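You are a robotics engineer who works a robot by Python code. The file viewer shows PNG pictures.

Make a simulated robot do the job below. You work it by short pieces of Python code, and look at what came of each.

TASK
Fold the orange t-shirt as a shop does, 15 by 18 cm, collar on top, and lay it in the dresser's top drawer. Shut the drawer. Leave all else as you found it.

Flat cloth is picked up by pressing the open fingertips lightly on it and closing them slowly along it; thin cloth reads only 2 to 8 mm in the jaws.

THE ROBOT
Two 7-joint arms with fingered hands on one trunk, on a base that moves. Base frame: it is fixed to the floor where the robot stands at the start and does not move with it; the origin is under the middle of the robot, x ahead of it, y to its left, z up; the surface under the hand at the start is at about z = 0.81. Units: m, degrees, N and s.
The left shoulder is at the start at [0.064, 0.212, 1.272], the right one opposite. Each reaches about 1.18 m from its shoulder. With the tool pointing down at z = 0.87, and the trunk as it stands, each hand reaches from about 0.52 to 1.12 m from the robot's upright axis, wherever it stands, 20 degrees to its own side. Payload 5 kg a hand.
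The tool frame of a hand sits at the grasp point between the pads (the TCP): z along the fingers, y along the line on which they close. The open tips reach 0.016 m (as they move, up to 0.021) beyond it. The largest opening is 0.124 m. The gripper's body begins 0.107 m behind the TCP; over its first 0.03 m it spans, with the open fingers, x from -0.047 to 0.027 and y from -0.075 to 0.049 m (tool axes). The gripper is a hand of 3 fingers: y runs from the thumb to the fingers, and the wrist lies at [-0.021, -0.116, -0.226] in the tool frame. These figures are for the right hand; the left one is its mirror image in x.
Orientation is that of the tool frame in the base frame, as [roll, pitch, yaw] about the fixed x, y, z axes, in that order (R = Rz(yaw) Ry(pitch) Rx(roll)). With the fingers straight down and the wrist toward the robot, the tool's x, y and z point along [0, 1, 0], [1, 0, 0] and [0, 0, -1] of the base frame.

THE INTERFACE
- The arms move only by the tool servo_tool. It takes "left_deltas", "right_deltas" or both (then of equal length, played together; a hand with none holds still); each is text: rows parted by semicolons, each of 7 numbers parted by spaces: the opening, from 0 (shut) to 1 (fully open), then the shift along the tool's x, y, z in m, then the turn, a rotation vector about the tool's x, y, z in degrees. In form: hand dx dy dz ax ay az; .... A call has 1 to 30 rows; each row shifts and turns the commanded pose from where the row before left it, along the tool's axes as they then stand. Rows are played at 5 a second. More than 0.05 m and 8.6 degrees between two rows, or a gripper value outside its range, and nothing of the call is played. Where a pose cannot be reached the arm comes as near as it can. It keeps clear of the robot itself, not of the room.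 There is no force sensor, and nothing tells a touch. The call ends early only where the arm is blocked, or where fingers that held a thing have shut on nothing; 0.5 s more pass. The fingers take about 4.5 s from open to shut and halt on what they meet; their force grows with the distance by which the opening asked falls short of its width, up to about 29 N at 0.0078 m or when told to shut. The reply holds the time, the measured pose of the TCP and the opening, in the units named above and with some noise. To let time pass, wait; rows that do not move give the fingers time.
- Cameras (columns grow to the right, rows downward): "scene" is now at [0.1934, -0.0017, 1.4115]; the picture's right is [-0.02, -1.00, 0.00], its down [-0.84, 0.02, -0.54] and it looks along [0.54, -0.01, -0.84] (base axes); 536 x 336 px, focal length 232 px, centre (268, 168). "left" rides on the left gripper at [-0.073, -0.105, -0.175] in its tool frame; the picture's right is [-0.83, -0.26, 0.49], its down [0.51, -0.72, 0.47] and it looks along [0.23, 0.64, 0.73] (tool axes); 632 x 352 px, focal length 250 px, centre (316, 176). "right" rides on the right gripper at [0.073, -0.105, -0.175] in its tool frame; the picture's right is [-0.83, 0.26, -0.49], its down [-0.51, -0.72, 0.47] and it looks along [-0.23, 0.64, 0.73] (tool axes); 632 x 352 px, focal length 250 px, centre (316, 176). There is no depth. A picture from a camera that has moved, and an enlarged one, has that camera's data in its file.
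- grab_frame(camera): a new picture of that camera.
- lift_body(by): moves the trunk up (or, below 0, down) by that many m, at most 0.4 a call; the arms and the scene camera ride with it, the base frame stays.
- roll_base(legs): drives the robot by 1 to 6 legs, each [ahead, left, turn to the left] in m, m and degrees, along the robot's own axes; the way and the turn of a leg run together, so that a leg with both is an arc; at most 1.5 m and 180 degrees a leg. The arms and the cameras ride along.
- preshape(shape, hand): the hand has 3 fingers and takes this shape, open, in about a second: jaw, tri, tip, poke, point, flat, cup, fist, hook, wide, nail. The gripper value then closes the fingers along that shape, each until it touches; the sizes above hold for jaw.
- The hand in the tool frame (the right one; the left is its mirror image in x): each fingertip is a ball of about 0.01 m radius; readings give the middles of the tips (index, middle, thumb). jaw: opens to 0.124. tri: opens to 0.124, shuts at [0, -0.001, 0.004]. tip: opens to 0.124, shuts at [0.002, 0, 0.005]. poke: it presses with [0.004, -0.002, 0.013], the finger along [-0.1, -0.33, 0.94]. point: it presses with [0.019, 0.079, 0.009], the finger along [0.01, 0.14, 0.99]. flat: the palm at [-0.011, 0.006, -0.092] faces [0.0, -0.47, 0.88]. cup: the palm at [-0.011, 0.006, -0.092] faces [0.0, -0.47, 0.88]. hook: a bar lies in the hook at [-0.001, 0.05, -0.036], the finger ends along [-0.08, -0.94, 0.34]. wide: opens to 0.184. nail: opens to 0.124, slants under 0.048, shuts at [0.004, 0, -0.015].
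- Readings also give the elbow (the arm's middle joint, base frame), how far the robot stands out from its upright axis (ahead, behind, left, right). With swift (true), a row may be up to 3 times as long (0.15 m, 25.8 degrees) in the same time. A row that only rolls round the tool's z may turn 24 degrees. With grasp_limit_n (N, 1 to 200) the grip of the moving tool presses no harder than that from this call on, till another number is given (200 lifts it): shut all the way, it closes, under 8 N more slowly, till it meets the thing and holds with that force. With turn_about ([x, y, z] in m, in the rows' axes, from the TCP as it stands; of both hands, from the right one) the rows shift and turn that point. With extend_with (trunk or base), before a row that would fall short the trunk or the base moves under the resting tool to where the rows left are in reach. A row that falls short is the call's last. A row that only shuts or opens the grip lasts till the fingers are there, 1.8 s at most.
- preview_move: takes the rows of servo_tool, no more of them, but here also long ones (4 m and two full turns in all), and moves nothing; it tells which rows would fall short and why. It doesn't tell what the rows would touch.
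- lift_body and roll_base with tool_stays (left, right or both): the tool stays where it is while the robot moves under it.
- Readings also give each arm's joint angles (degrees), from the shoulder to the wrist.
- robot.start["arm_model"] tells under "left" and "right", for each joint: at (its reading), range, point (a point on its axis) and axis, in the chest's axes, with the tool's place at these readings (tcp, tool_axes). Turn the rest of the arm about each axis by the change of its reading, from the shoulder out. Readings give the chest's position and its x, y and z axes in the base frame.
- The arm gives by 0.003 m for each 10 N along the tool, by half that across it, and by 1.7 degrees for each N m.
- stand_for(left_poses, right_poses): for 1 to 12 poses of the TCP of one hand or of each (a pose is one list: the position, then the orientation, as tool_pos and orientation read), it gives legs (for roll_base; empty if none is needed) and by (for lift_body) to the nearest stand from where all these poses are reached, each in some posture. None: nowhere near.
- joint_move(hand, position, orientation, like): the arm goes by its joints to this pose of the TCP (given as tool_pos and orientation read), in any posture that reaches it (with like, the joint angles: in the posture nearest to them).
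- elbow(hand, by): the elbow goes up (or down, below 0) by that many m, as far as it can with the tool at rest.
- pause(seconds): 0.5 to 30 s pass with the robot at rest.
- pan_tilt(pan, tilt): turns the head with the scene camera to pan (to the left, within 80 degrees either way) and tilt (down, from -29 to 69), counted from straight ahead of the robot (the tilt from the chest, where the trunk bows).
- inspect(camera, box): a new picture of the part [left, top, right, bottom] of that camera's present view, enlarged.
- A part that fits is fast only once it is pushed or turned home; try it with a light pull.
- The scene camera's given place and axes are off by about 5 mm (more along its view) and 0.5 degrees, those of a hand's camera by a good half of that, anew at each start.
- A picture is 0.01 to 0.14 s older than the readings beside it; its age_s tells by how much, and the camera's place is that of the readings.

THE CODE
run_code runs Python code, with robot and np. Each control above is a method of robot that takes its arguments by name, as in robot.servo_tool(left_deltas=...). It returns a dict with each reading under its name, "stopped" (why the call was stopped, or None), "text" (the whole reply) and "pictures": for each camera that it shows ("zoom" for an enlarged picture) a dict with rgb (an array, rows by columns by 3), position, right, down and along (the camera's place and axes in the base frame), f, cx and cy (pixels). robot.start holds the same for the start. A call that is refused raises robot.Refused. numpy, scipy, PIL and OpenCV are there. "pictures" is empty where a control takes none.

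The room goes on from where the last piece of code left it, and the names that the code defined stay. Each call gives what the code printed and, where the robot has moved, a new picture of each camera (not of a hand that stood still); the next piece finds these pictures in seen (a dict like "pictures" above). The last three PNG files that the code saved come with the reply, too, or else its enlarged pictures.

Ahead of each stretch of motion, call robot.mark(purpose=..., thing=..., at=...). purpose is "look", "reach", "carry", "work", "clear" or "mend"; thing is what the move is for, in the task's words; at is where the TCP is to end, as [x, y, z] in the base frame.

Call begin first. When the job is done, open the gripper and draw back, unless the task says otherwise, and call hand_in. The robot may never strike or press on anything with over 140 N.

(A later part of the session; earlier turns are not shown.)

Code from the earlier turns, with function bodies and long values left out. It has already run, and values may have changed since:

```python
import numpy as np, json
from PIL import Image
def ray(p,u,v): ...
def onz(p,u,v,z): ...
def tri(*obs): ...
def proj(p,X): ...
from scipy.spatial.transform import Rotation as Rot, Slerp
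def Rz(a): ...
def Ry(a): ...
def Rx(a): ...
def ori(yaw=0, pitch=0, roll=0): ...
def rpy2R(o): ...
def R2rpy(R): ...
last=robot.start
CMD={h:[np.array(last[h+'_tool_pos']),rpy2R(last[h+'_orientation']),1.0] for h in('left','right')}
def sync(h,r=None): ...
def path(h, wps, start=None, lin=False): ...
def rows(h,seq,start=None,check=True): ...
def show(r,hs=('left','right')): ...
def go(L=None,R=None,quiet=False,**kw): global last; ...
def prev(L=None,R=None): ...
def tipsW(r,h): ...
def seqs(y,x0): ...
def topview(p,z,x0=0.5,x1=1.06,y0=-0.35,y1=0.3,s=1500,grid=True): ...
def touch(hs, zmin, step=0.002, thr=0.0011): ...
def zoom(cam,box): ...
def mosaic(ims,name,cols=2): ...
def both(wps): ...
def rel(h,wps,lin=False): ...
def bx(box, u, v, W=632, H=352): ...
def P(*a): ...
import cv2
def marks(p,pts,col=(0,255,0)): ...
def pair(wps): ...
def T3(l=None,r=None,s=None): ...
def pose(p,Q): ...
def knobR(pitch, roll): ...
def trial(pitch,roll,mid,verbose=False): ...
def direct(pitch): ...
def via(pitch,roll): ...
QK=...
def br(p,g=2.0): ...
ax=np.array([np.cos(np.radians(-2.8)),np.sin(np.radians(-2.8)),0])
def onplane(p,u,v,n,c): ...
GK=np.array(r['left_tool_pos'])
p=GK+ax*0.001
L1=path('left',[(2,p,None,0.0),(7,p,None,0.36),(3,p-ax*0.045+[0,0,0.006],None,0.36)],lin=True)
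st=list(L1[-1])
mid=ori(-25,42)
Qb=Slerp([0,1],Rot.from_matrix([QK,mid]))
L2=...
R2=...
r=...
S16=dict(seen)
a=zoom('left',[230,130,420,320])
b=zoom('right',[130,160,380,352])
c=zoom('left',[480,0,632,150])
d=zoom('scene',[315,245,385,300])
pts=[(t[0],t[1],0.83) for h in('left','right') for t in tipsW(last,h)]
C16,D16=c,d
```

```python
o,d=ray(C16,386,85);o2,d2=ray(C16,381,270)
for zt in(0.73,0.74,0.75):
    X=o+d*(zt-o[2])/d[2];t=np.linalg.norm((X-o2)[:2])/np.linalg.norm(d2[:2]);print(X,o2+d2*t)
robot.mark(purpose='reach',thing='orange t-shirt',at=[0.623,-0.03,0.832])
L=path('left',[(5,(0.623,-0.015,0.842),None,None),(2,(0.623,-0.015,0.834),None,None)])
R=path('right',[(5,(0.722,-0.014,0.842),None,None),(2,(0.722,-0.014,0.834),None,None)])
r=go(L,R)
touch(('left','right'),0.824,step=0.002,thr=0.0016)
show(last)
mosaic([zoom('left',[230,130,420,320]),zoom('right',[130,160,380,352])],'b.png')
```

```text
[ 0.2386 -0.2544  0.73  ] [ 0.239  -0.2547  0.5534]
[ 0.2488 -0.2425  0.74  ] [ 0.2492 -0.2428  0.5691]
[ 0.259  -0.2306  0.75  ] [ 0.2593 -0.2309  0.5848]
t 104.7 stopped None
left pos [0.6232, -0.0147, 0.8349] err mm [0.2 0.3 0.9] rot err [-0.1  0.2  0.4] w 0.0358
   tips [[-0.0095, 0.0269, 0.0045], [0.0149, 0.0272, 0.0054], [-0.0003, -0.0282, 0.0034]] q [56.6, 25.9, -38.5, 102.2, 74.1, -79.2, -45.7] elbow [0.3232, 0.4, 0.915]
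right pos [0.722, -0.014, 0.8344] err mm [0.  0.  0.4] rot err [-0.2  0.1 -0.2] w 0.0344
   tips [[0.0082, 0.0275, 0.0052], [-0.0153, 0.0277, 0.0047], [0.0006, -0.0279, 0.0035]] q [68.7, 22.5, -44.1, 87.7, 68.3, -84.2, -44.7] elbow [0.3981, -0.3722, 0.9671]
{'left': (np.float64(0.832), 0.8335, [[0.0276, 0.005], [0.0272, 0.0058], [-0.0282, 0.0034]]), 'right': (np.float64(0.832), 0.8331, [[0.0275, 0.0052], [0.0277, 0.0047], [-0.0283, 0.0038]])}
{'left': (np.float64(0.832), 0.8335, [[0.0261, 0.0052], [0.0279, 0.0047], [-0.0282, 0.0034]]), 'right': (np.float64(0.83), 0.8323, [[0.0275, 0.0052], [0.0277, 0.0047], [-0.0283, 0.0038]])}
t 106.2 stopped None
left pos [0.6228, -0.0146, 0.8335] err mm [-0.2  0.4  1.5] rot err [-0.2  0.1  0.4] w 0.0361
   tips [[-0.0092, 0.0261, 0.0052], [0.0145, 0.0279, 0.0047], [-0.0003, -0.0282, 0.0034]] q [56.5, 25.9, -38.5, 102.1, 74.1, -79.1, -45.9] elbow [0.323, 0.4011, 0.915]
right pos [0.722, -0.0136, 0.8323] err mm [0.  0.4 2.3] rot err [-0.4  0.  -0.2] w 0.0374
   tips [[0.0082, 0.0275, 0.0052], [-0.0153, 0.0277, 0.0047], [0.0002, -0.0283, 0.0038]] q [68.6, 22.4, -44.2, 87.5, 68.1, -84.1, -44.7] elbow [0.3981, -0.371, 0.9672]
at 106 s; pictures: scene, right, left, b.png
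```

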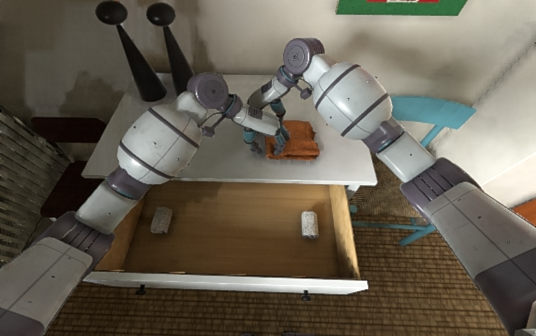

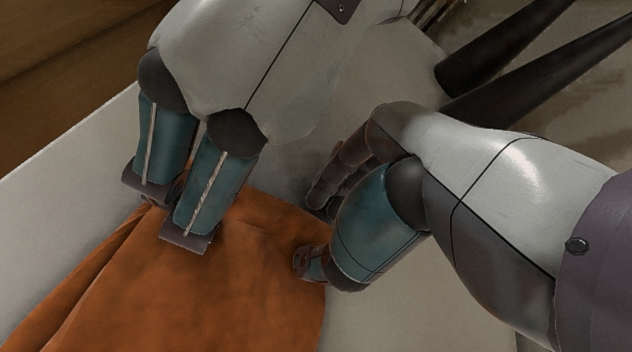

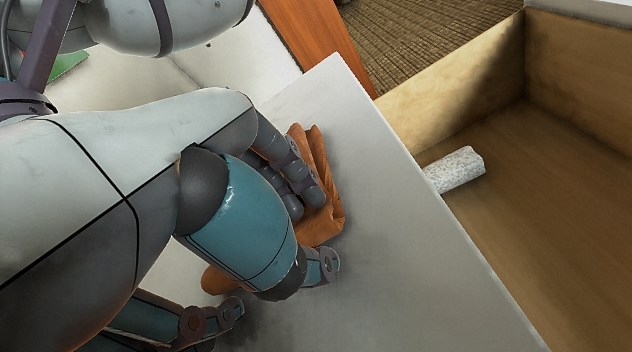

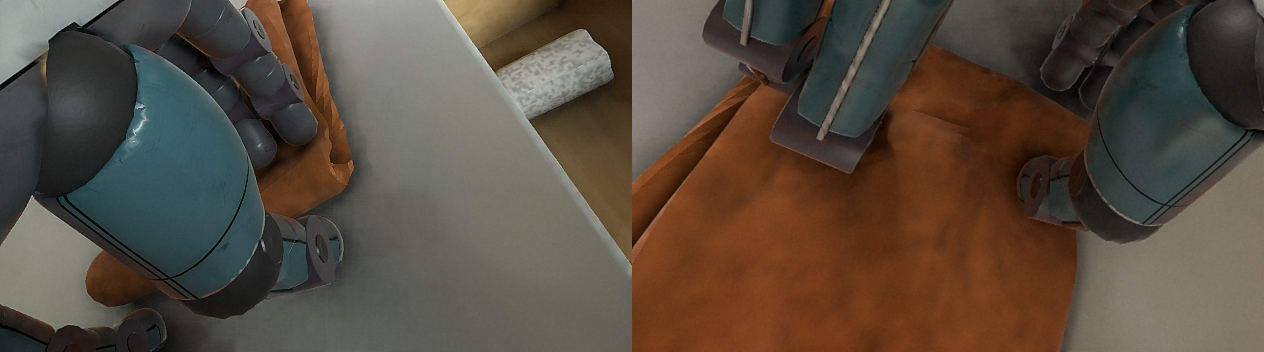

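```python
def scoop(h,inner0,inner1,yaw,p0,p1,n=10):
    P0,Q0,g0=CMD[h];W=P0+Q0@np.array(inner0);seq=[]
    for i in range(1,n+1):
        s=i/n;Q=ori(yaw,p0+(p1-p0)*s);t=np.array(inner0)+(np.array(inner1)-np.array(inner0))*min(1,s*1.25)
        seq.append((W-Q@t,Q,g0*(1-s)))
    return seq+[seq[-1]]*2
L=scoop('left',(0,0.027,0.005),(0,0.0145,0.004),-92,7.5,20)
R=scoop('right',(0,-0.028,0.0038),(0,-0.010,0.0015),88,-5,-14)
r=robot.preview_move(left_deltas=rows('left',L),right_deltas=rows('right',R));print(r['text'][:200])
if 'fall short' not in r['text']:
    r=go(L,R,grasp_limit_n=16)
    mosaic([zoom('left',[230,130,420,320]),zoom('right',[130,160,380,352]),zoom('scene',[240,100,335,170])],'b.png')
```

```text
every row is in reach
left fingertips at the last pose, as now bent (base frame): [[0.613, -0.054, 0.835], [0.637, -0.055, 0.835], [0.624, -0.002, 0.818]]
right fingertips at the last pose, as now ben
t 109.1 stopped None
left pos [0.6223, -0.0259, 0.8321] err mm [-0.3  1.5  2.7] rot err [ 0.1 -0.2  0.4] w 0.0086
   tips [[-0.0072, 0.0119, 0.0039], [0.0149, 0.0118, 0.0035], [-0.0018, -0.0081, 0.0025]] q [51.5, 25.0, -33.4, 100.1, 82.4, -73.5, -54.4] elbow [0.2932, 0.3959, 0.893]
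right pos [0.7208, -0.03, 0.8308] err mm [-0.6  2.1  3.1] rot err [ 0.2 -0.  -0. ] w 0.0107
   tips [[0.0091, 0.0098, 0.0041], [-0.0156, 0.0131, 0.0026], [0.0003, -0.0124, 0.0022]] q [71.3, 22.4, -47.8, 87.4, 64.0, -88.6, -42.2] elbow [0.411, -0.369, 0.9809]
at 109 s; pictures: scene, right, left, b.png
```

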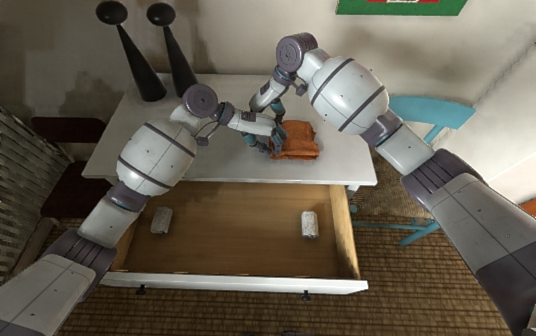

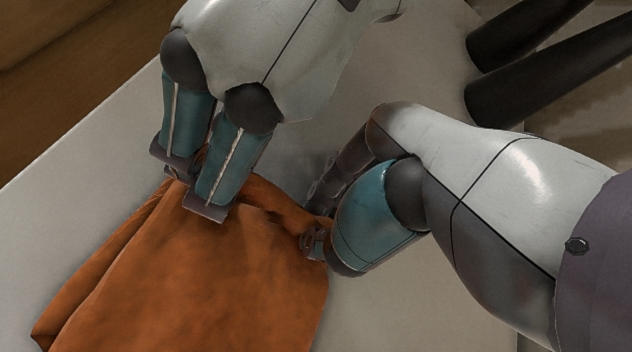

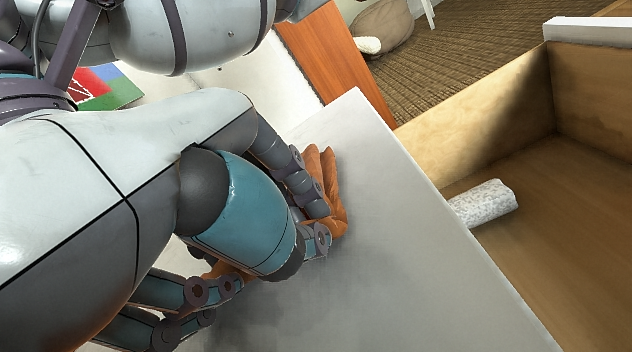

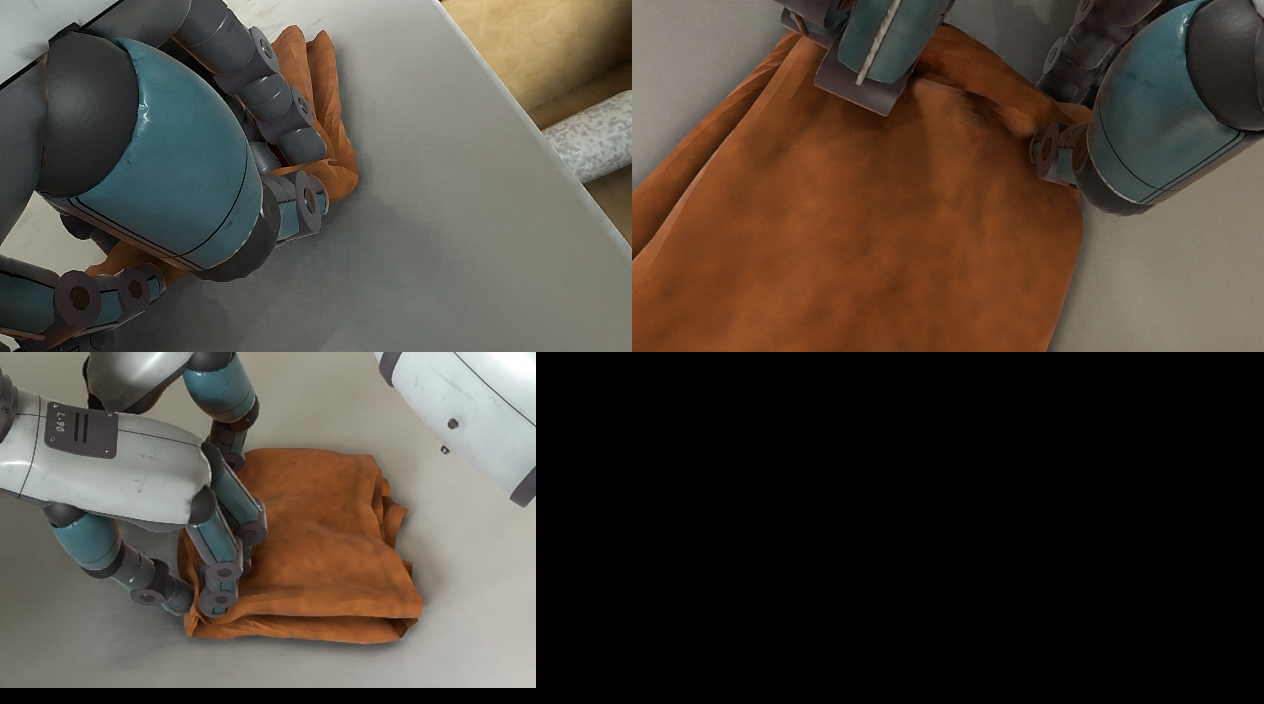

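```python
dR=np.array([0.099,-0.0045,0.0])
def duo(wps,sl=None,sr=None):
    L=path('left',[(n,np.array(p),ori(-92.5,pl),None) for n,p,pl,pr in wps],start=sl)
    R=path('right',[(n,np.array(p)+dR,ori(87.5,pr),None) for n,p,pl,pr in wps],start=sr)
    return L,R
w1=[(3,(0.622,-0.028,0.85),20,-14),(6,(0.618,-0.02,0.94),12,-8),(6,(0.60,0.03,1.005),6,-3)]
w2=[(8,(0.45,0.20,1.0),6,0),(6,(0.365,0.265,0.93),4,0),(8,(0.353,0.275,0.775),0,0)]
w3=[(3,(0.352,0.262,0.735),-3,2),(5,(0.349,0.20,0.70),-8,5),(10,(0.343,0.085,0.64),-18,11),(4,(0.340,0.04,0.625),-22,13)]
L1,R1=duo(w1);L2,R2=duo(w2,list(L1[-1]),list(R1[-1]));L3,R3=duo(w3,list(L2[-1]),list(R2[-1]))
r=prev((L1+L2+L3)[2::2],(R1+R2+R3)[2::2])
```

```text
every row is in reach
left fingertips at the last pose, as now bent (base frame): [[0.331, 0.03, 0.619], [0.354, 0.028, 0.618], [0.339, 0.049, 0.628]]
right fingertips at the last pose, as now bent (base frame): [[0.431, 0.047, 0.623], [0.456, 0.048, 0.624], [0.439, 0.023, 0.619]]
at 109 s; pictures: scene
```

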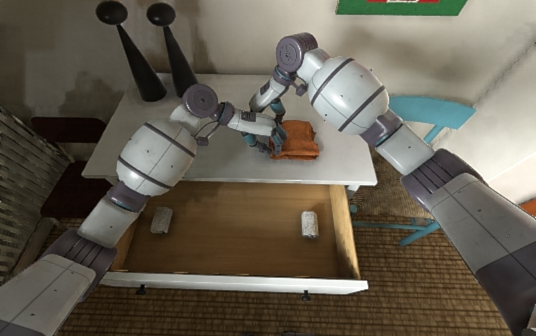

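```python
robot.mark(purpose='carry',thing='orange t-shirt',at=[0.340,0.04,0.625])
L,R=duo([(3,(0.622,-0.028,0.85),20,-14),(6,(0.618,-0.02,0.94),12,-8),(6,(0.595,0.035,1.005),6,-3),(8,(0.44,0.20,1.0),6,0),(7,(0.36,0.268,0.915),3,0)])
r=robot.preview_move(left_deltas=rows('left',L),right_deltas=rows('right',R));print(r['text'][:200])
if 'fall short' not in r['text']:
    r=go(L,R)
```

```text
every row is in reach
left fingertips at the last pose, as now bent (base frame): [[0.351, 0.256, 0.913], [0.374, 0.254, 0.913], [0.359, 0.276, 0.914]]
right fingertips at the last pose, as now bent (
t 115.6 stopped None
left pos [0.3593, 0.2673, 0.9167] err mm [-0.7 -0.7  1.7] rot err [0.  0.2 0.3] w 0.008
   tips [[-0.0086, 0.0107, 0.0031], [0.0158, 0.0115, 0.004], [-0.0013, -0.0098, 0.0027]] q [6.6, 58.4, 11.1, 138.4, 95.4, -82.5, -53.0] elbow [0.0231, 0.6231, 1.0279]
right pos [0.4584, 0.2641, 0.9147] err mm [-0.6  0.6 -0.3] rot err [ 0.2 -0.  -0.1] w 0.0094
   tips [[0.0081, 0.0108, 0.0041], [-0.0142, 0.0121, 0.0044], [0.0003, -0.0124, 0.0022]] q [67.4, 7.1, -62.5, 114.1, 51.4, -83.7, -3.4] elbow [0.4031, -0.239, 0.9341]
at 116 s; pictures: scene, right, left
```

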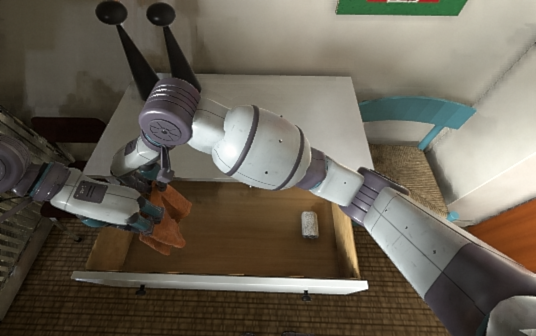

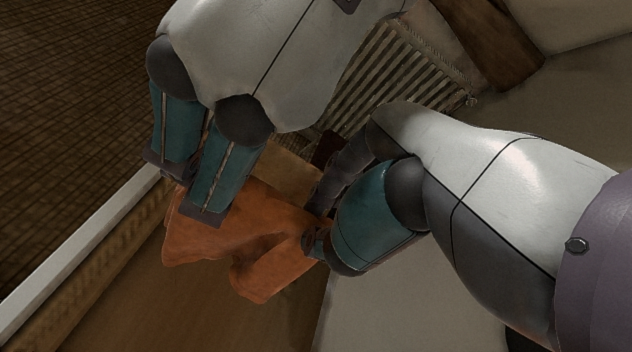

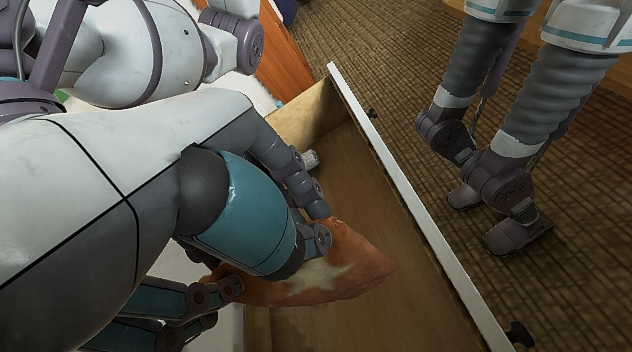

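```python
S17=dict(seen)
mosaic([br(zoom('left',[200,190,420,330]),1.6),br(zoom('right',[140,160,360,320]),1.8),br(zoom('scene',[115,160,215,270]),1.5)],'b.png')
print(tri((S17['scene'],184,245),(S17['right'],165,265)))
print(tri((S17['scene'],190,207),(S17['right'],262,303)))
```

```text
(array([0.3604, 0.225 , 0.7628]), [0.000534134479985558, 0.0005341344799856108])
(array([0.4815, 0.2294, 0.7464]), [0.0029435007964908294, 0.0029435007964908524])
at 118 s; pictures: b.png
```

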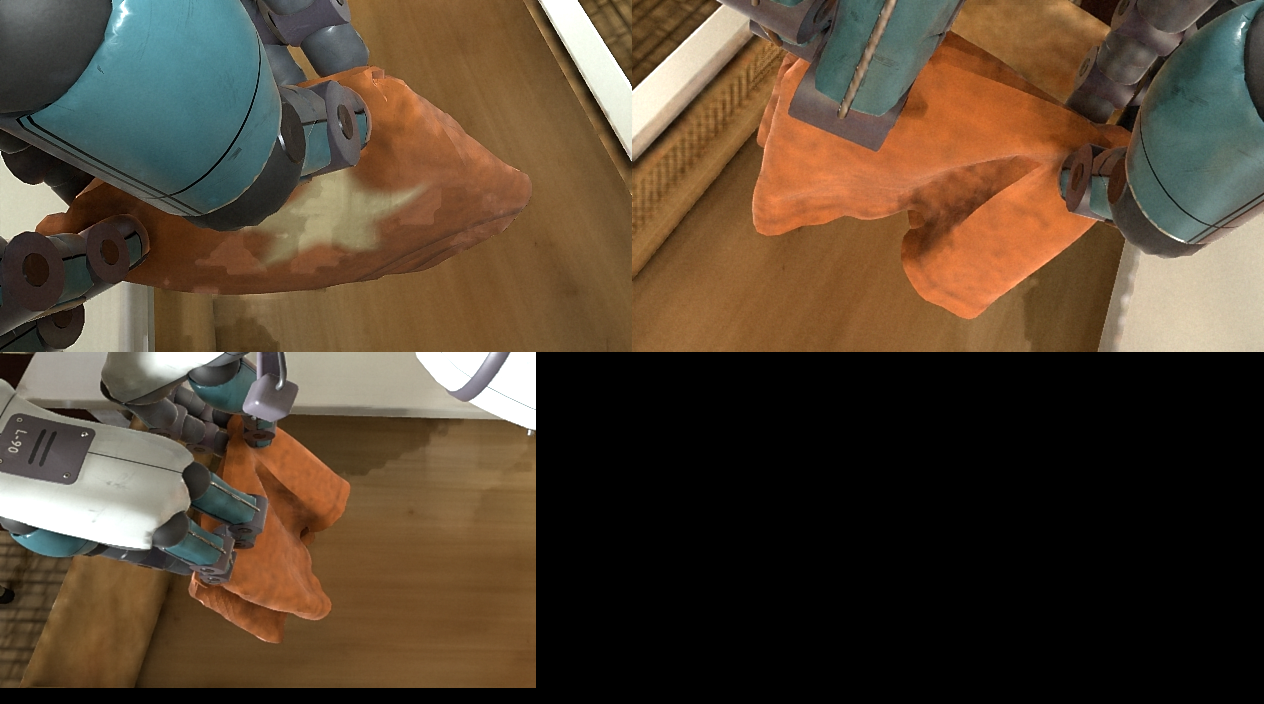

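```python
L,R=duo([(7,(0.354,0.288,0.775),0,0),(3,(0.353,0.272,0.738),-2,1),(7,(0.349,0.18,0.708),-8,5)])
r=robot.preview_move(left_deltas=rows('left',L),right_deltas=rows('right',R));print(r['text'][:200])
if 'fall short' not in r['text']:
    r=go(L,R)
```

```text
every row is in reach
left fingertips at the last pose, as now bent (base frame): [[0.34, 0.169, 0.704], [0.364, 0.167, 0.704], [0.348, 0.189, 0.709]]
right fingertips at the last pose, as now bent (b
t 121.7 stopped None
left pos [0.3484, 0.1794, 0.7092] err mm [-0.6 -0.6  1.2] rot err [0.  0.4 0.3] w 0.008
   tips [[-0.0086, 0.0107, 0.0031], [0.0158, 0.0115, 0.004], [-0.0013, -0.0098, 0.0027]] q [11.8, 41.8, -19.1, 130.5, 56.8, -81.8, -53.1] elbow [0.0181, 0.5219, 0.909]
right pos [0.4478, 0.1763, 0.7076] err mm [-0.2  0.8 -0.4] rot err [-0.1 -0.1 -0.1] w 0.0092
   tips [[0.0081, 0.0108, 0.0041], [-0.0142, 0.0121, 0.0044], [0.0003, -0.0124, 0.0022]] q [52.9, 22.9, -66.8, 110.0, 48.8, -59.1, -19.9] elbow [0.2931, -0.3668, 0.881]
at 122 s; pictures: scene, right, left
```

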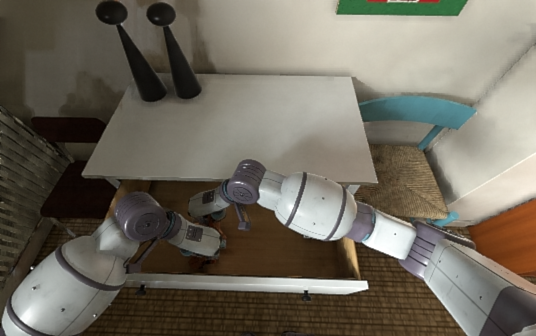

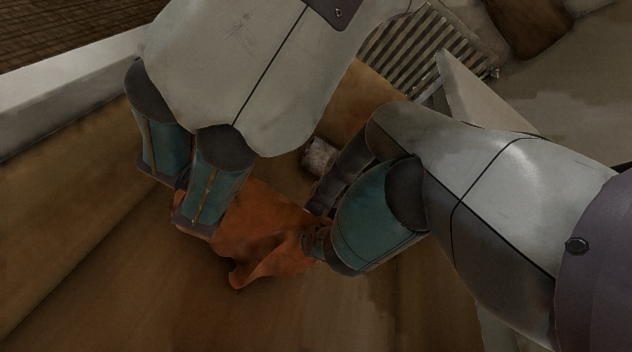

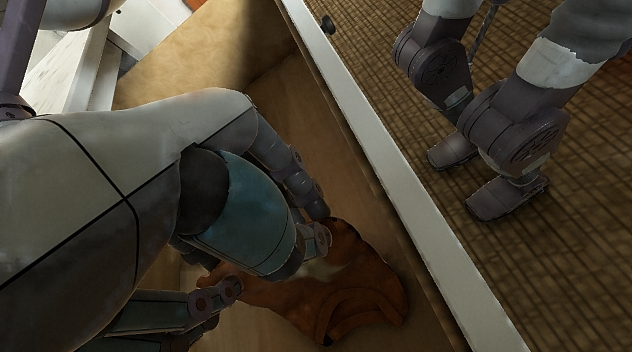

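```python
S18=dict(seen)
a=zoom('left',[200,195,440,352]);b=zoom('right',[140,150,360,310]);c=zoom('scene',[150,190,260,285])
mosaic([br(a,2.2),br(b,2.2),br(c,1.8)],'b.png')
print('hem tip',tri((S18['right'],236,289),(S18['left'],268,318)))
print('floor corner', [onz(S18['left'],293,48,z) for z in(0.57,0.58,0.59)])
```

```text
hem tip (array([0.4561, 0.1766, 0.5933]), [0.04424421556174857, 0.044244215561748595])
floor corner [array([ 0.2838, -0.2787,  0.57  ]), array([ 0.2836, -0.2622,  0.58  ]), array([ 0.2835, -0.2457,  0.59  ])]
at 122 s; pictures: b.png
```

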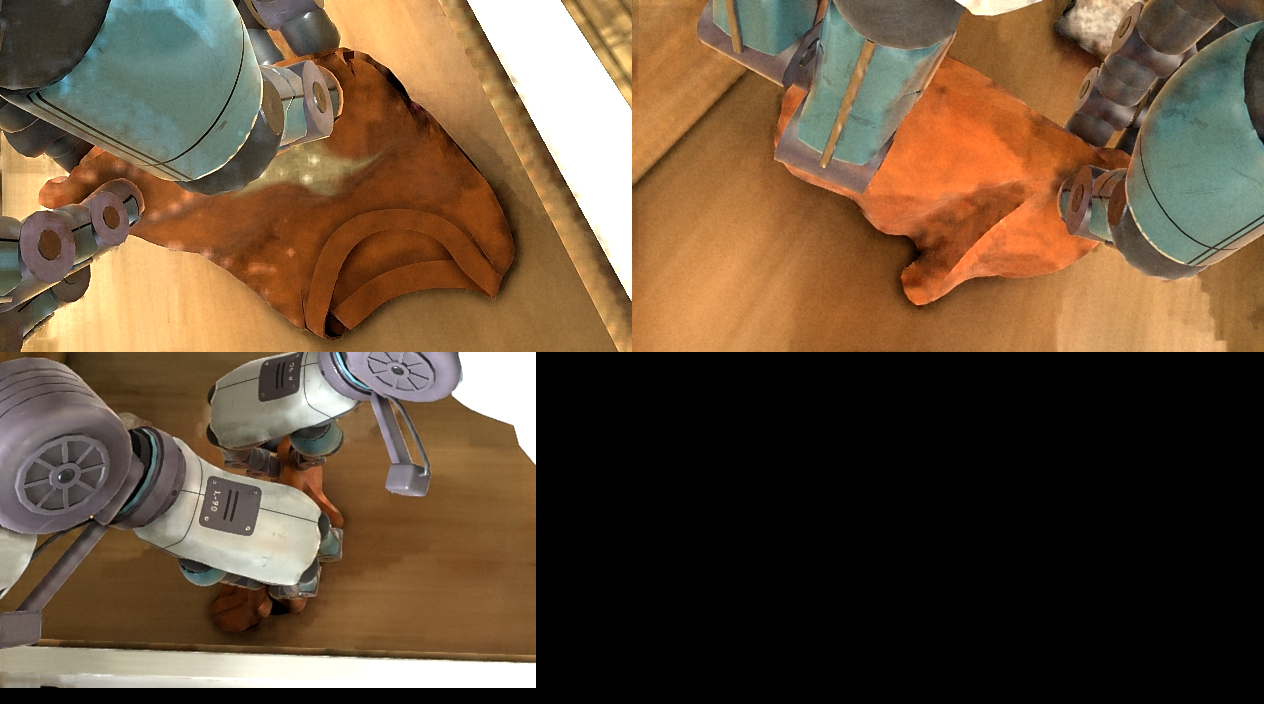

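```python
print(onz(S18['right'],236,289,0.595),onz(S18['left'],326,346,0.595),onz(S18['left'],400,323,0.595))
robot.mark(purpose='carry',thing='orange t-shirt',at=[0.340,0.02,0.635])
r=robot.elbow(hand='right',by=0.05);last=r;show(r)
L,R=duo([(7,(0.345,0.10,0.682),-14,6),(6,(0.342,0.04,0.648),-21,7)])
r=robot.preview_move(left_deltas=rows('left',L),right_deltas=rows('right',R));print(r['text'][:200])
if 'fall short' not in r['text']:
    r=go(L,R)
    S19=dict(seen)
    a=zoom('left',[200,195,440,352]);b=zoom('right',[140,150,360,310]);c=zoom('scene',[180,190,290,285])
    mosaic([br(a,2.0),br(b,2.0),br(c,1.8)],'b.png')
```

```text
[0.4242 0.1415 0.595 ] [0.4287 0.2592 0.595 ] [0.3416 0.2687 0.595 ]
t 123.0 stopped None
left pos [0.3484, 0.1791, 0.7091] err mm [-0.6 -0.9  1.1] rot err [0.  0.4 0.3] w 0.008
   tips [[-0.0086, 0.0107, 0.0031], [0.0158, 0.0115, 0.004], [-0.0013, -0.0098, 0.0027]] q [11.8, 41.8, -19.0, 130.6, 56.9, -81.8, -53.1] elbow [0.0179, 0.5221, 0.908]
right pos [0.4476, 0.1758, 0.7072] err mm [-0.4  0.3 -0.8] rot err [-0.1 -0.1 -0.1] w 0.0092
   tips [[0.0081, 0.0108, 0.0041], [-0.0142, 0.0121, 0.0044], [0.0003, -0.0124, 0.0022]] q [63.8, 25.9, -79.3, 110.1, 50.6, -50.9, -11.1] elbow [0.352, -0.389, 0.931]
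every row is in reach
left fingertips at the last pose, as now bent (base frame): [[0.333, 0.031, 0.642], [0.357, 0.029, 0.641], [0.341, 0.049, 0.651]]
right fingertips at the last pose, as now bent (
t 126.3 stopped None
left pos [0.3415, 0.0387, 0.6499] err mm [-0.5 -1.3  1.9] rot err [0.1 0.4 0.2] w 0.0079
   tips [[-0.0086, 0.0107, 0.0031], [0.0158, 0.0115, 0.004], [-0.0013, -0.0098, 0.0027]] q [21.9, 24.6, -41.7, 123.6, 28.0, -92.7, -41.3] elbow [0.073, 0.389, 0.826]
right pos [0.4406, 0.0355, 0.6473] err mm [-0.4 -0.  -0.7] rot err [ 0.   0.2 -0.1] w 0.0092
   tips [[0.0081, 0.0108, 0.0041], [-0.0142, 0.0121, 0.0044], [0.0004, -0.0119, 0.0018]] q [59.9, 41.8, -80.4, 111.1, 62.0, -38.0, -27.6] elbow [0.2909, -0.504, 0.9661]
at 126 s; pictures: scene, right, left, b.png
```

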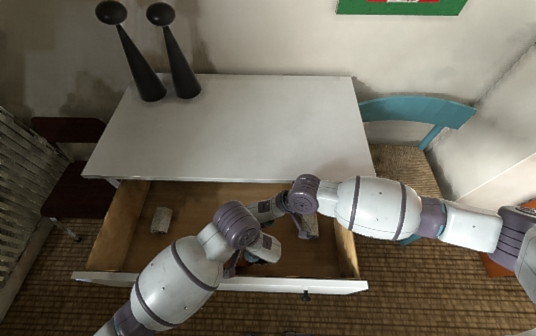

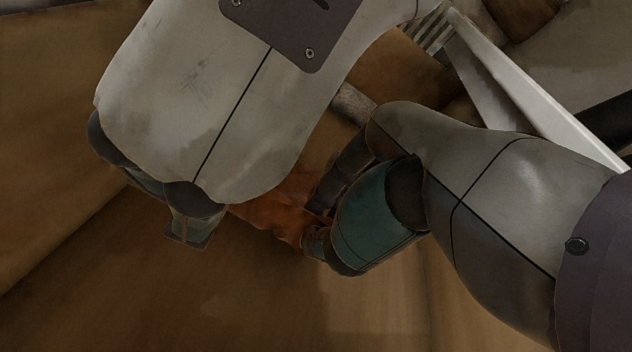

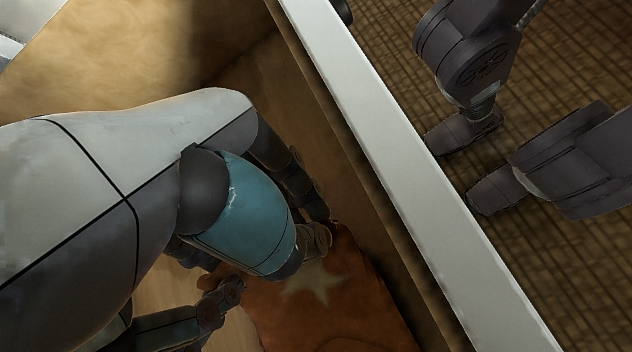

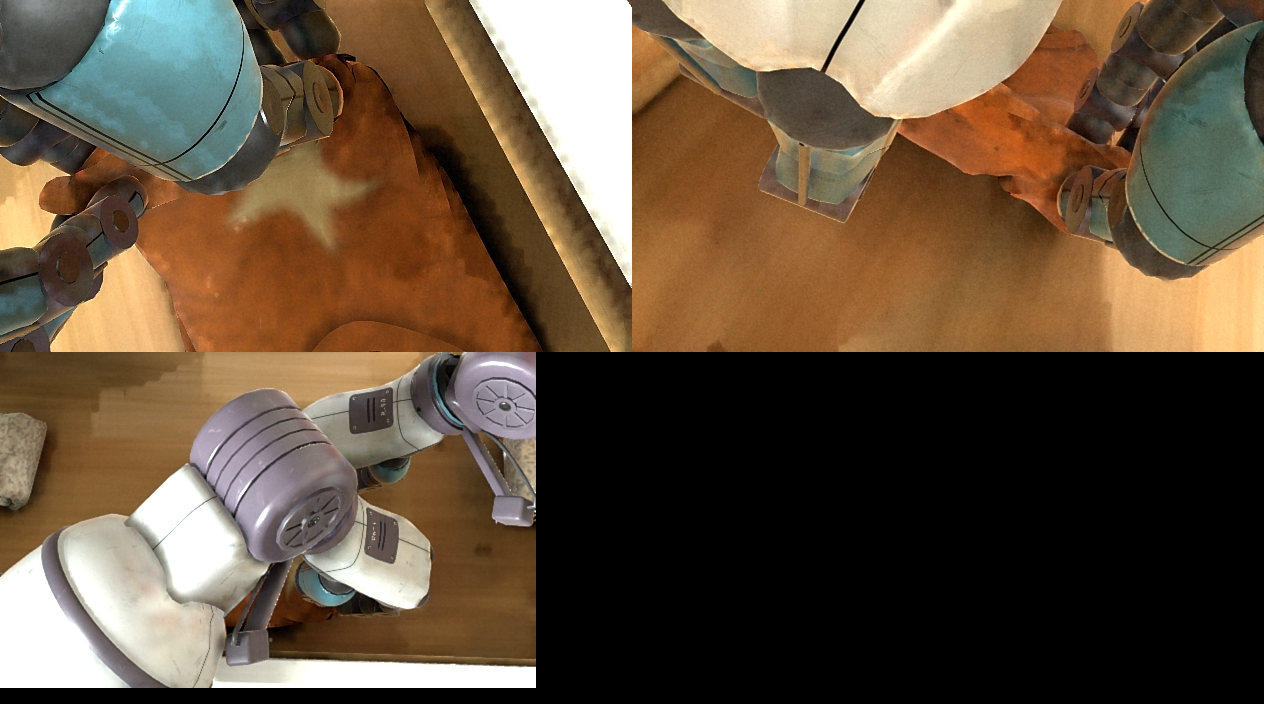

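```python
L,R=duo([(4,(0.341,0.018,0.626),-23,9)])
r=go(L,R)
robot.mark(purpose='clear',thing='orange t-shirt',at=[0.35,0.0,0.80])
L=rel('left',[(7,(0,-0.018,0.001),None,0.26),(4,(-0.001,-0.045,0.005),None,0.28),(5,(0.002,-0.045,0.09),ori(-92,-15),0.3),(7,(0.03,0.10,0.22),ori(-75,8),0.3)])
R=rel('right',[(7,(0,-0.018,0.001),None,0.26),(4,(-0.001,-0.045,0.005),None,0.28),(5,(-0.004,-0.05,0.09),ori(87,9),0.3),(7,(-0.01,-0.10,0.22),ori(70,12),0.3)])
r=robot.preview_move(left_deltas=rows('left',L),right_deltas=rows('right',R));print(r['text'][:200])
if 'fall short' not in r['text']:
    r=go(L,R)
    S20=dict(seen)
    c=zoom('scene',[185,195,295,280]);Z20=c
    Image.fromarray(br(c,1.6)['rgb']).save('z.png')
```

```text
t 127.6 stopped None
left pos [0.3401, 0.0176, 0.6276] err mm [-0.9 -0.4  1.6] rot err [0.1 0.2 0.3] w 0.0079
   tips [[-0.0086, 0.0107, 0.0031], [0.0158, 0.0115, 0.004], [-0.0013, -0.0098, 0.0027]] q [22.7, 22.0, -44.8, 120.0, 24.0, -92.2, -40.5] elbow [0.077, 0.3669, 0.8181]
right pos [0.4393, 0.013, 0.6253] err mm [-0.7 -0.5 -0.7] rot err [ 0.1  0.2 -0.1] w 0.0091
   tips [[0.0081, 0.0108, 0.0041], [-0.0142, 0.0121, 0.0044], [0.0004, -0.0119, 0.0018]] q [59.6, 44.1, -82.2, 108.8, 68.0, -32.5, -34.9] elbow [0.281, -0.5192, 0.9742]
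every row is in reach
left fingertips at the last pose, as now bent (base frame): [[0.366, 0.104, 0.845], [0.389, 0.109, 0.845], [0.367, 0.126, 0.844]]
right fingertips at the last pose, as now bent (
t 133.0 stopped None
left pos [0.3708, 0.1168, 0.8471] err mm [-0.2 -1.2  1.1] rot err [-0.   0.1  0.2] w 0.0362
   tips [[-0.0089, 0.0284, 0.0049], [0.0162, 0.0285, 0.0057], [-0.0002, -0.0288, 0.0038]] q [10.5, 29.0, -4.0, 142.5, 62.2, -86.2, -37.9] elbow [-0.0009, 0.4408, 0.856]
right pos [0.4303, -0.087, 0.8455] err mm [ 0.3 -0.5 -0.5] rot err [-0.1  0.4  0.3] w 0.0358
   tips [[0.0085, 0.0277, 0.0044], [-0.0158, 0.0283, 0.005], [0.0004, -0.0278, 0.0043]] q [60.7, 66.9, -68.7, 137.0, 58.9, -36.0, -4.0] elbow [0.204, -0.639, 1.1039]
at 133 s; pictures: scene, right, left, z.png
```

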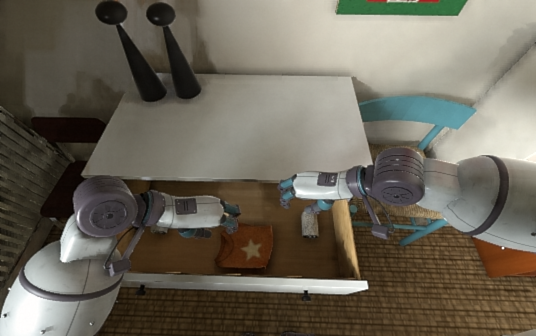

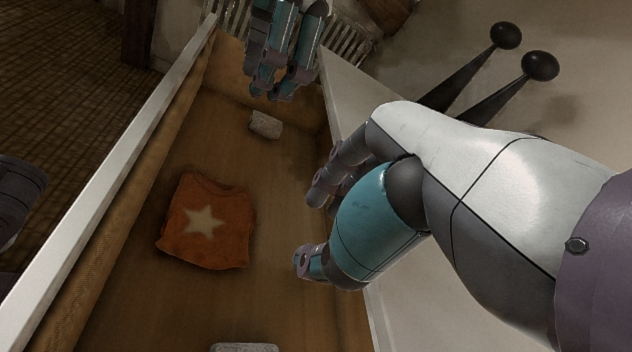

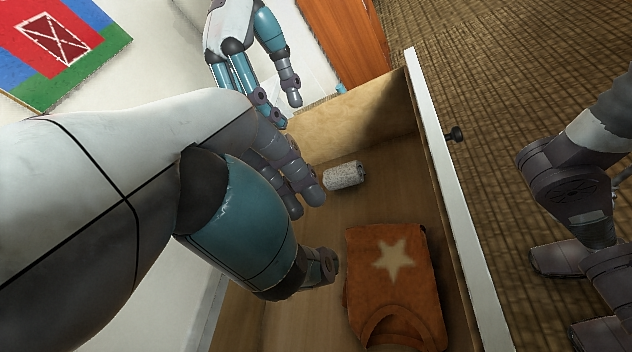

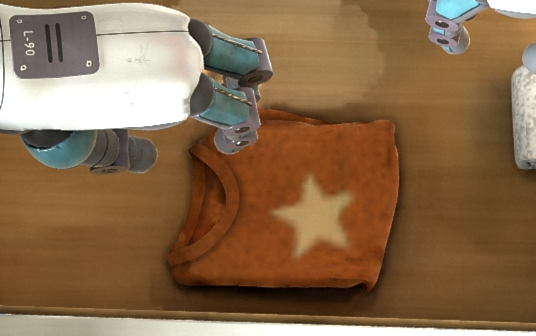

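```python
a=zoom('left',[320,210,470,352]);b=zoom('right',[135,155,280,280]);c=zoom('scene',[208,212,283,280])
A20,B20,C20=a,b,c
mosaic([np.array(Image.fromarray(br(x,g)['rgb']).resize((x['rgb'].shape[1]*3//2,x['rgb'].shape[0]*3//2),Image.LANCZOS)) for x,g in((a,2.0),(b,2.2))],'a.png',cols=1)
Image.fromarray(br(c,1.8)['rgb']).resize((1072,672),Image.LANCZOS).save('b.png')
mosaic([topview(br(x,1.9),0.61,0.26,0.52,-0.06,0.22,2000) for x in(a,b,c)],'c.png',cols=3)
```

```text
at 133 s; pictures: a.png, b.png, c.png
```

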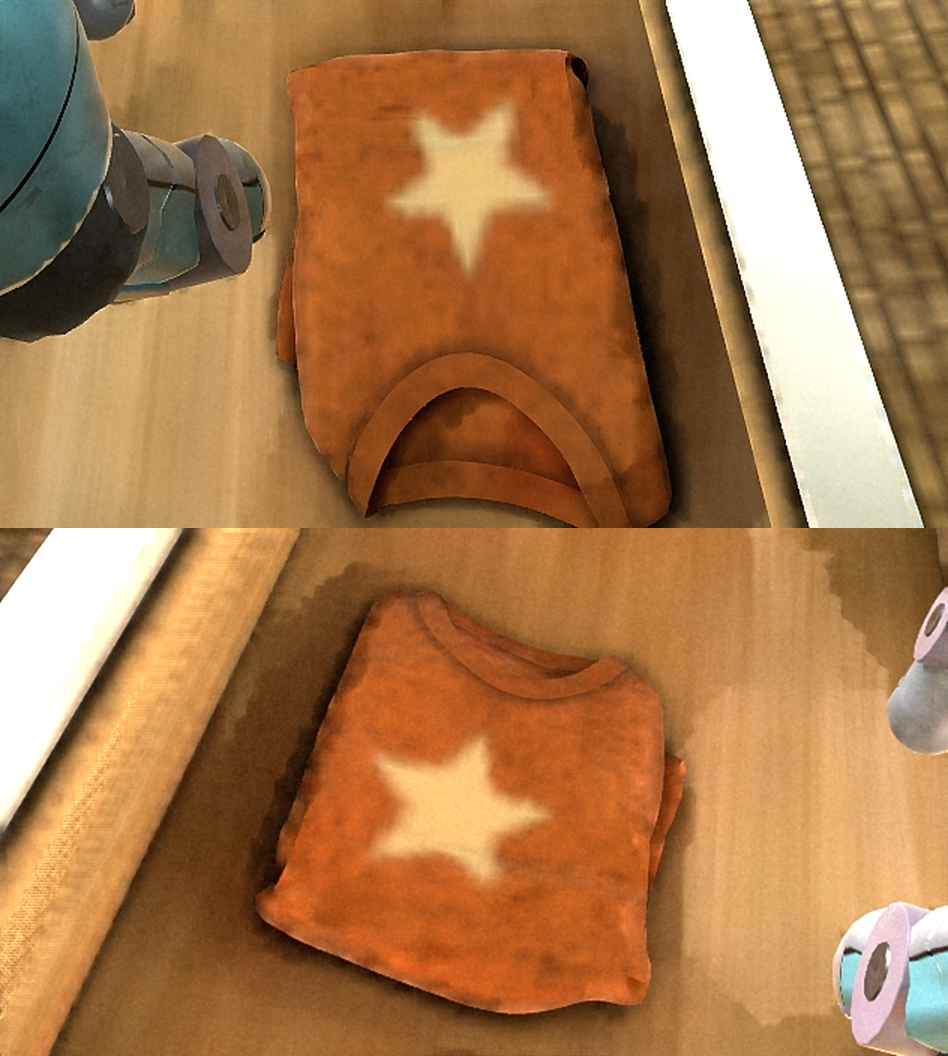

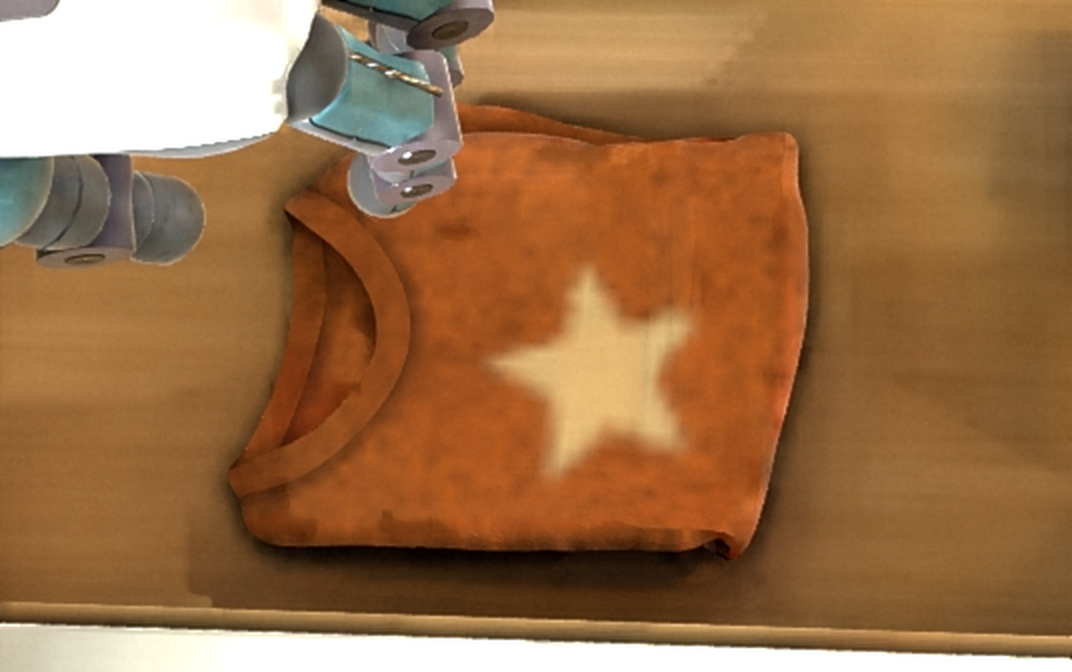

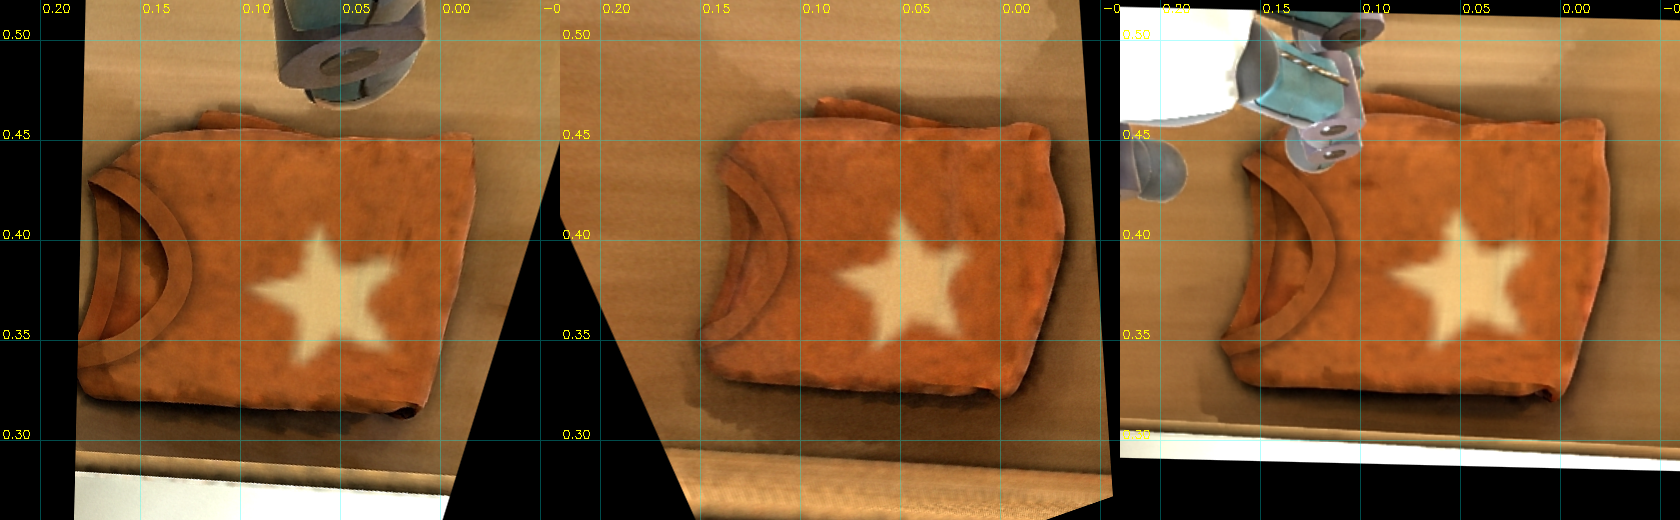

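```python
def T4(l=None,r=None,s=None):
    o=[]
    if l:o.append((A20,l[0]/1.5,l[1]/1.5))
    if r:o.append((B20,r[0]/1.5,(r[1]-528)/1.5))
    if s:o.append((C20,s[0]/2,s[1]/2))
    X,e=tri(*o);return X,np.round(np.array(e)*1000,1)
for n,l,r_,s in(('star top',(469,277),(482,735),(487,365)),('star far',(388,208),(550,815),(588,264)),('star low near',(511,99),(368,857),(688,451)),('collar dip',(468,352),(535,699),(410,325)),('neck far',(367,517),(618,658),(285,207)),('hem corner',(278,357),(683,760),None),('fold far',(288,74),(643,1002),(792,135)),('fold near',(580,58),(258,912),(738,555))):
    print(n,T4(l,r_,s),T4(None,r_,s)[0] if s else '')
print('sock L',tri((S20['right'],266,125),(S16['scene'],161.5,219)),'sock R',tri((S20['left'],344,175),(S20['scene'],310,225)))
for nm,p in(('left',A20),('right',B20),('scene',C20)):
    im=topview(p,0.598,0.26,0.52,-0.06,0.22,2000,grid=False).astype(float)
    m=((im[...,0]>1.9*im[...,1])&(im[...,0]>45)).astype('u1')
    m=cv2.morphologyEx(m,cv2.MORPH_OPEN,np.ones((5,5),'u1'))
    cs,_=cv2.findContours(m,cv2.RETR_EXTERNAL,cv2.CHAIN_APPROX_SIMPLE)
    if cs:
        c_=max(cs,key=cv2.contourArea);rc=cv2.minAreaRect(c_);print(nm,np.array(rc[1])/2000,rc[2],cv2.contourArea(c_)/(rc[1][0]*rc[1][1]))
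```

```text
star top (array([0.3837, 0.0901, 0.5961]), array([3.8, 2.1, 3.6])) [0.3837 0.0862 0.6047]
star far (array([0.4159, 0.0557, 0.5978]), array([4.4, 2.2, 4.4])) [0.4153 0.052  0.608 ]
star low near (array([0.3505, 0.0205, 0.6058]), array([5. , 2.1, 4.4])) [0.3515 0.0174 0.6154]
collar dip (array([0.398 , 0.1176, 0.5913]), array([10.8,  7.8,  4. ])) [0.4016 0.1143 0.5995]
neck far (array([0.447 , 0.1696, 0.5743]), array([3.7, 2.1, 4.1])) [0.4456 0.1642 0.5839]
hem corner (array([0.4795, 0.1107, 0.5828]), array([1.6, 1.6])) 
fold far (array([ 0.4596, -0.0204,  0.6022]), array([2.6, 0.5, 2.8])) [ 0.4604 -0.0204  0.6036]
fold near (array([0.3203, 0.0025, 0.5919]), array([5.9, 2.9, 3.2])) [0.323  0.0017 0.5951]
sock L (array([0.4337, 0.3564, 0.5338]), [0.09059067277016815, 0.09059067277016813]) sock R (array([ 0.3254, -0.0223,  0.8336]), [0.10298855488558437, 0.10298855488558432])
left [0.108  0.1284] 3.9909121990203857 0.5642417293892795
right [0.1761 0.1496] 6.34019136428833 0.8048934285087154
scene [0.19   0.1379] 2.9406914710998535 0.5991046836426663
at 133 s; pictures: none, as the robot has not moved
```

```python
mid=ori(-40,42);Qb=Slerp([0,1],Rot.from_matrix([mid,QK]))
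Gk=np.array([0.2635,0.3665,0.653])
L=path('left',[(8,(0.41,0.27,0.865),mid,0.36),(6,(0.33,0.375,0.865),Qb(0.55).as_matrix(),0.4),(6,(0.205,0.385,0.81),Qb(0.95).as_matrix(),0.4),(7,Gk-ax*0.055+[0,0,0.008],QK,0.4),(3,Gk-ax*0.03,QK,0.4)])
R=path('right',[(18,(0.45,-0.31,0.865),ori(20,25),1.0),(12,None,None,1.0)])
for p,Q,g in L[::3]: print(np.round(p,3),'cam',np.round(p+Q@[-0.073,-0.105,-0.175],3),'wrist',np.round(p+Q@[0.021,-0.116,-0.226],3))
r=robot.preview_move(left_deltas=rows('left',L),right_deltas=rows('right',R));print(r['text'][:400])
t=robot.preview_move(left_deltas=rows('left',L[1::2]+[(Gk+ax*d,QK,0.4) for d in(0,0.1,0.2,0.31)],check=False))['text'];print(t[:300])
if 'fall short' not in r['text'] and 'fall short' not in t:
    robot.mark(purpose='reach',thing="dresser's top drawer",at=[float(v) for v in Gk])
    r=go(L,R,grasp_limit_n=200)
```

```text
[0.384 0.138 0.85 ] cam [0.266 0.244 0.997] wrist [0.347 0.295 1.047]
[0.405 0.196 0.859] cam [0.248 0.296 0.97 ] wrist [0.309 0.372 1.016]
[0.41  0.252 0.865] cam [0.222 0.331 0.937] wrist [0.258 0.426 0.972]
[0.396 0.312 0.865] cam [0.19  0.37  0.895] wrist [0.207 0.467 0.937]
[0.347 0.368 0.865] cam [0.136 0.411 0.848] wrist [0.135 0.504 0.902]
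[0.283 0.38  0.856] cam [0.077 0.416 0.799] wrist [0.06  0.503 0.86 ]
[0.212 0.385 0.823] cam [0.018 0.417 0.732] wrist [-0.015  0.498  0.795]
[0.205 0.382 0.769] cam [0.018 0.414 0.665] wrist [-0.021  0.492  0.728]
[0.207 0.373 0.69 ] cam [0.022 0.405 0.582] wrist [-0.019  0.482  0.645]
[0.213 0.369 0.657] cam [0.029 0.401 0.547] wrist [-0.012  0.477  0.61 ]
every row is in reach
left fingertips at the last pose, as now bent (base frame): [[0.237, 0.34, 0.668], [0.239, 0.358, 0.685], [0.235, 0.387, 0.634]]
right fingertips at the last pose, as now bent (base frame): [[0.472, -0.292, 0.872], [0.481, -0.315, 0.872], [0.427, -0.318, 0.849]]
every row is in reach
left fingertips at the last pose, as now bent (base frame): [[0.576, 0.325, 0.667], [0.578, 0.343, 0.685], [0.574, 0.372, 0.633]]
t 139.4 stopped None
left pos [0.2314, 0.367, 0.6547] err mm [-2.1 -1.   1.7] rot err [0.  0.1 0.1] w 0.0486
   tips [[-0.0088, 0.0337, 0.0047], [0.0159, 0.0351, 0.0054], [0.0, -0.0347, 0.0027]] q [-12.7, -5.7, 42.0, 87.1, 136.0, -94.2, -172.2] elbow [-0.2031, 0.188, 0.8739]
right pos [0.4498, -0.3101, 0.8648] err mm [-0.2 -0.1 -0.2] rot err [0.1 0.1 0. ] w 0.1186
   tips [[0.0095, 0.0711, 0.0047], [-0.0163, 0.0721, 0.0049], [0.0007, -0.0724, 0.0018]] q [45.7, 95.5, -73.1, 141.2, -40.4, -34.4, 110.0] elbow [0.069, -0.6909, 1.2868]
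at 139 s; pictures: scene, right, left
```

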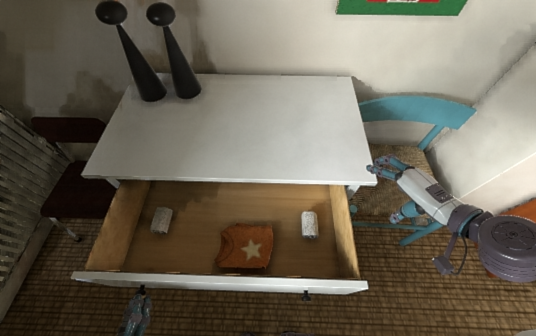

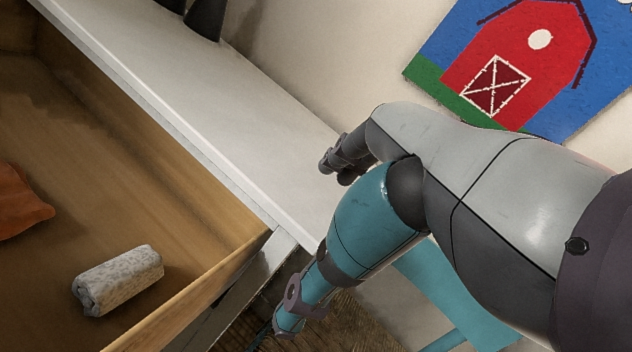

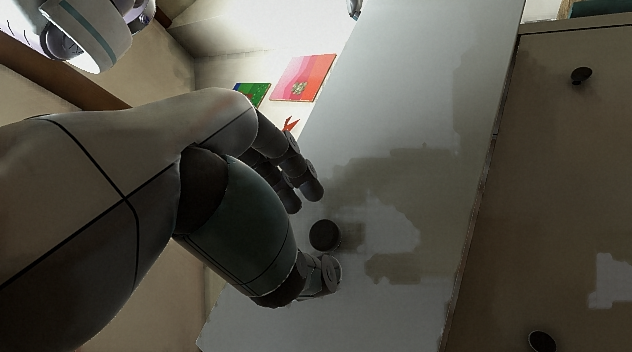

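```python
S21=dict(seen)
a=zoom('scene',[120,275,165,310]);c=zoom('scene',[208,212,283,280]);C21=c
X,e=tri((S21['left'],325,235),(S21['scene'],141,291));print(X,e)
head=np.array([0.2584,0.3655,0.657]);print('left px',proj(S21['left'],head),'scene px',proj(S21['scene'],head))
Q2=knobR(85,20)
G2=head+ax*0.004-Q2[:,0]*0.002-Q2[:,1]*0.0035
La=path('left',[(4,G2-ax*0.015,Q2,0.40),(3,G2,Q2,0.38),(6,G2,Q2,0.05),(1,G2,Q2,0.0)],lin=True)
Gend=np.array([0.560,0.3485,0.6565])+ax*0.004-Q2[:,0]*0.002-Q2[:,1]*0.0035
Lb=path('left',[(2,G2+ax*0.015,None,0.0),(14,Gend-ax*0.025,None,0.0),(3,Gend,None,0.0)],start=list(La[-1]),lin=True)
print(G2,Gend)
r=prev(La[:7]+Lb)
mosaic([br(a,1.5),br(c,1.8)],'b.png')
```

```text
[0.2602 0.3646 0.6569] [0.0008586510980582511, 0.0008586510980581312]
left px (np.float64(324.47992556770174), np.float64(234.63663898780368)) scene px (np.float64(140.16180955046832), np.float64(291.7461347313608))
[0.262  0.3646 0.653 ] [0.5636 0.3476 0.6525]
every row is in reach
left fingertips at the last pose, as now bent (base frame): [[0.568, 0.328, 0.682], [0.57, 0.351, 0.691], [0.562, 0.361, 0.62]]
at 139 s; pictures: scene, b.png
```

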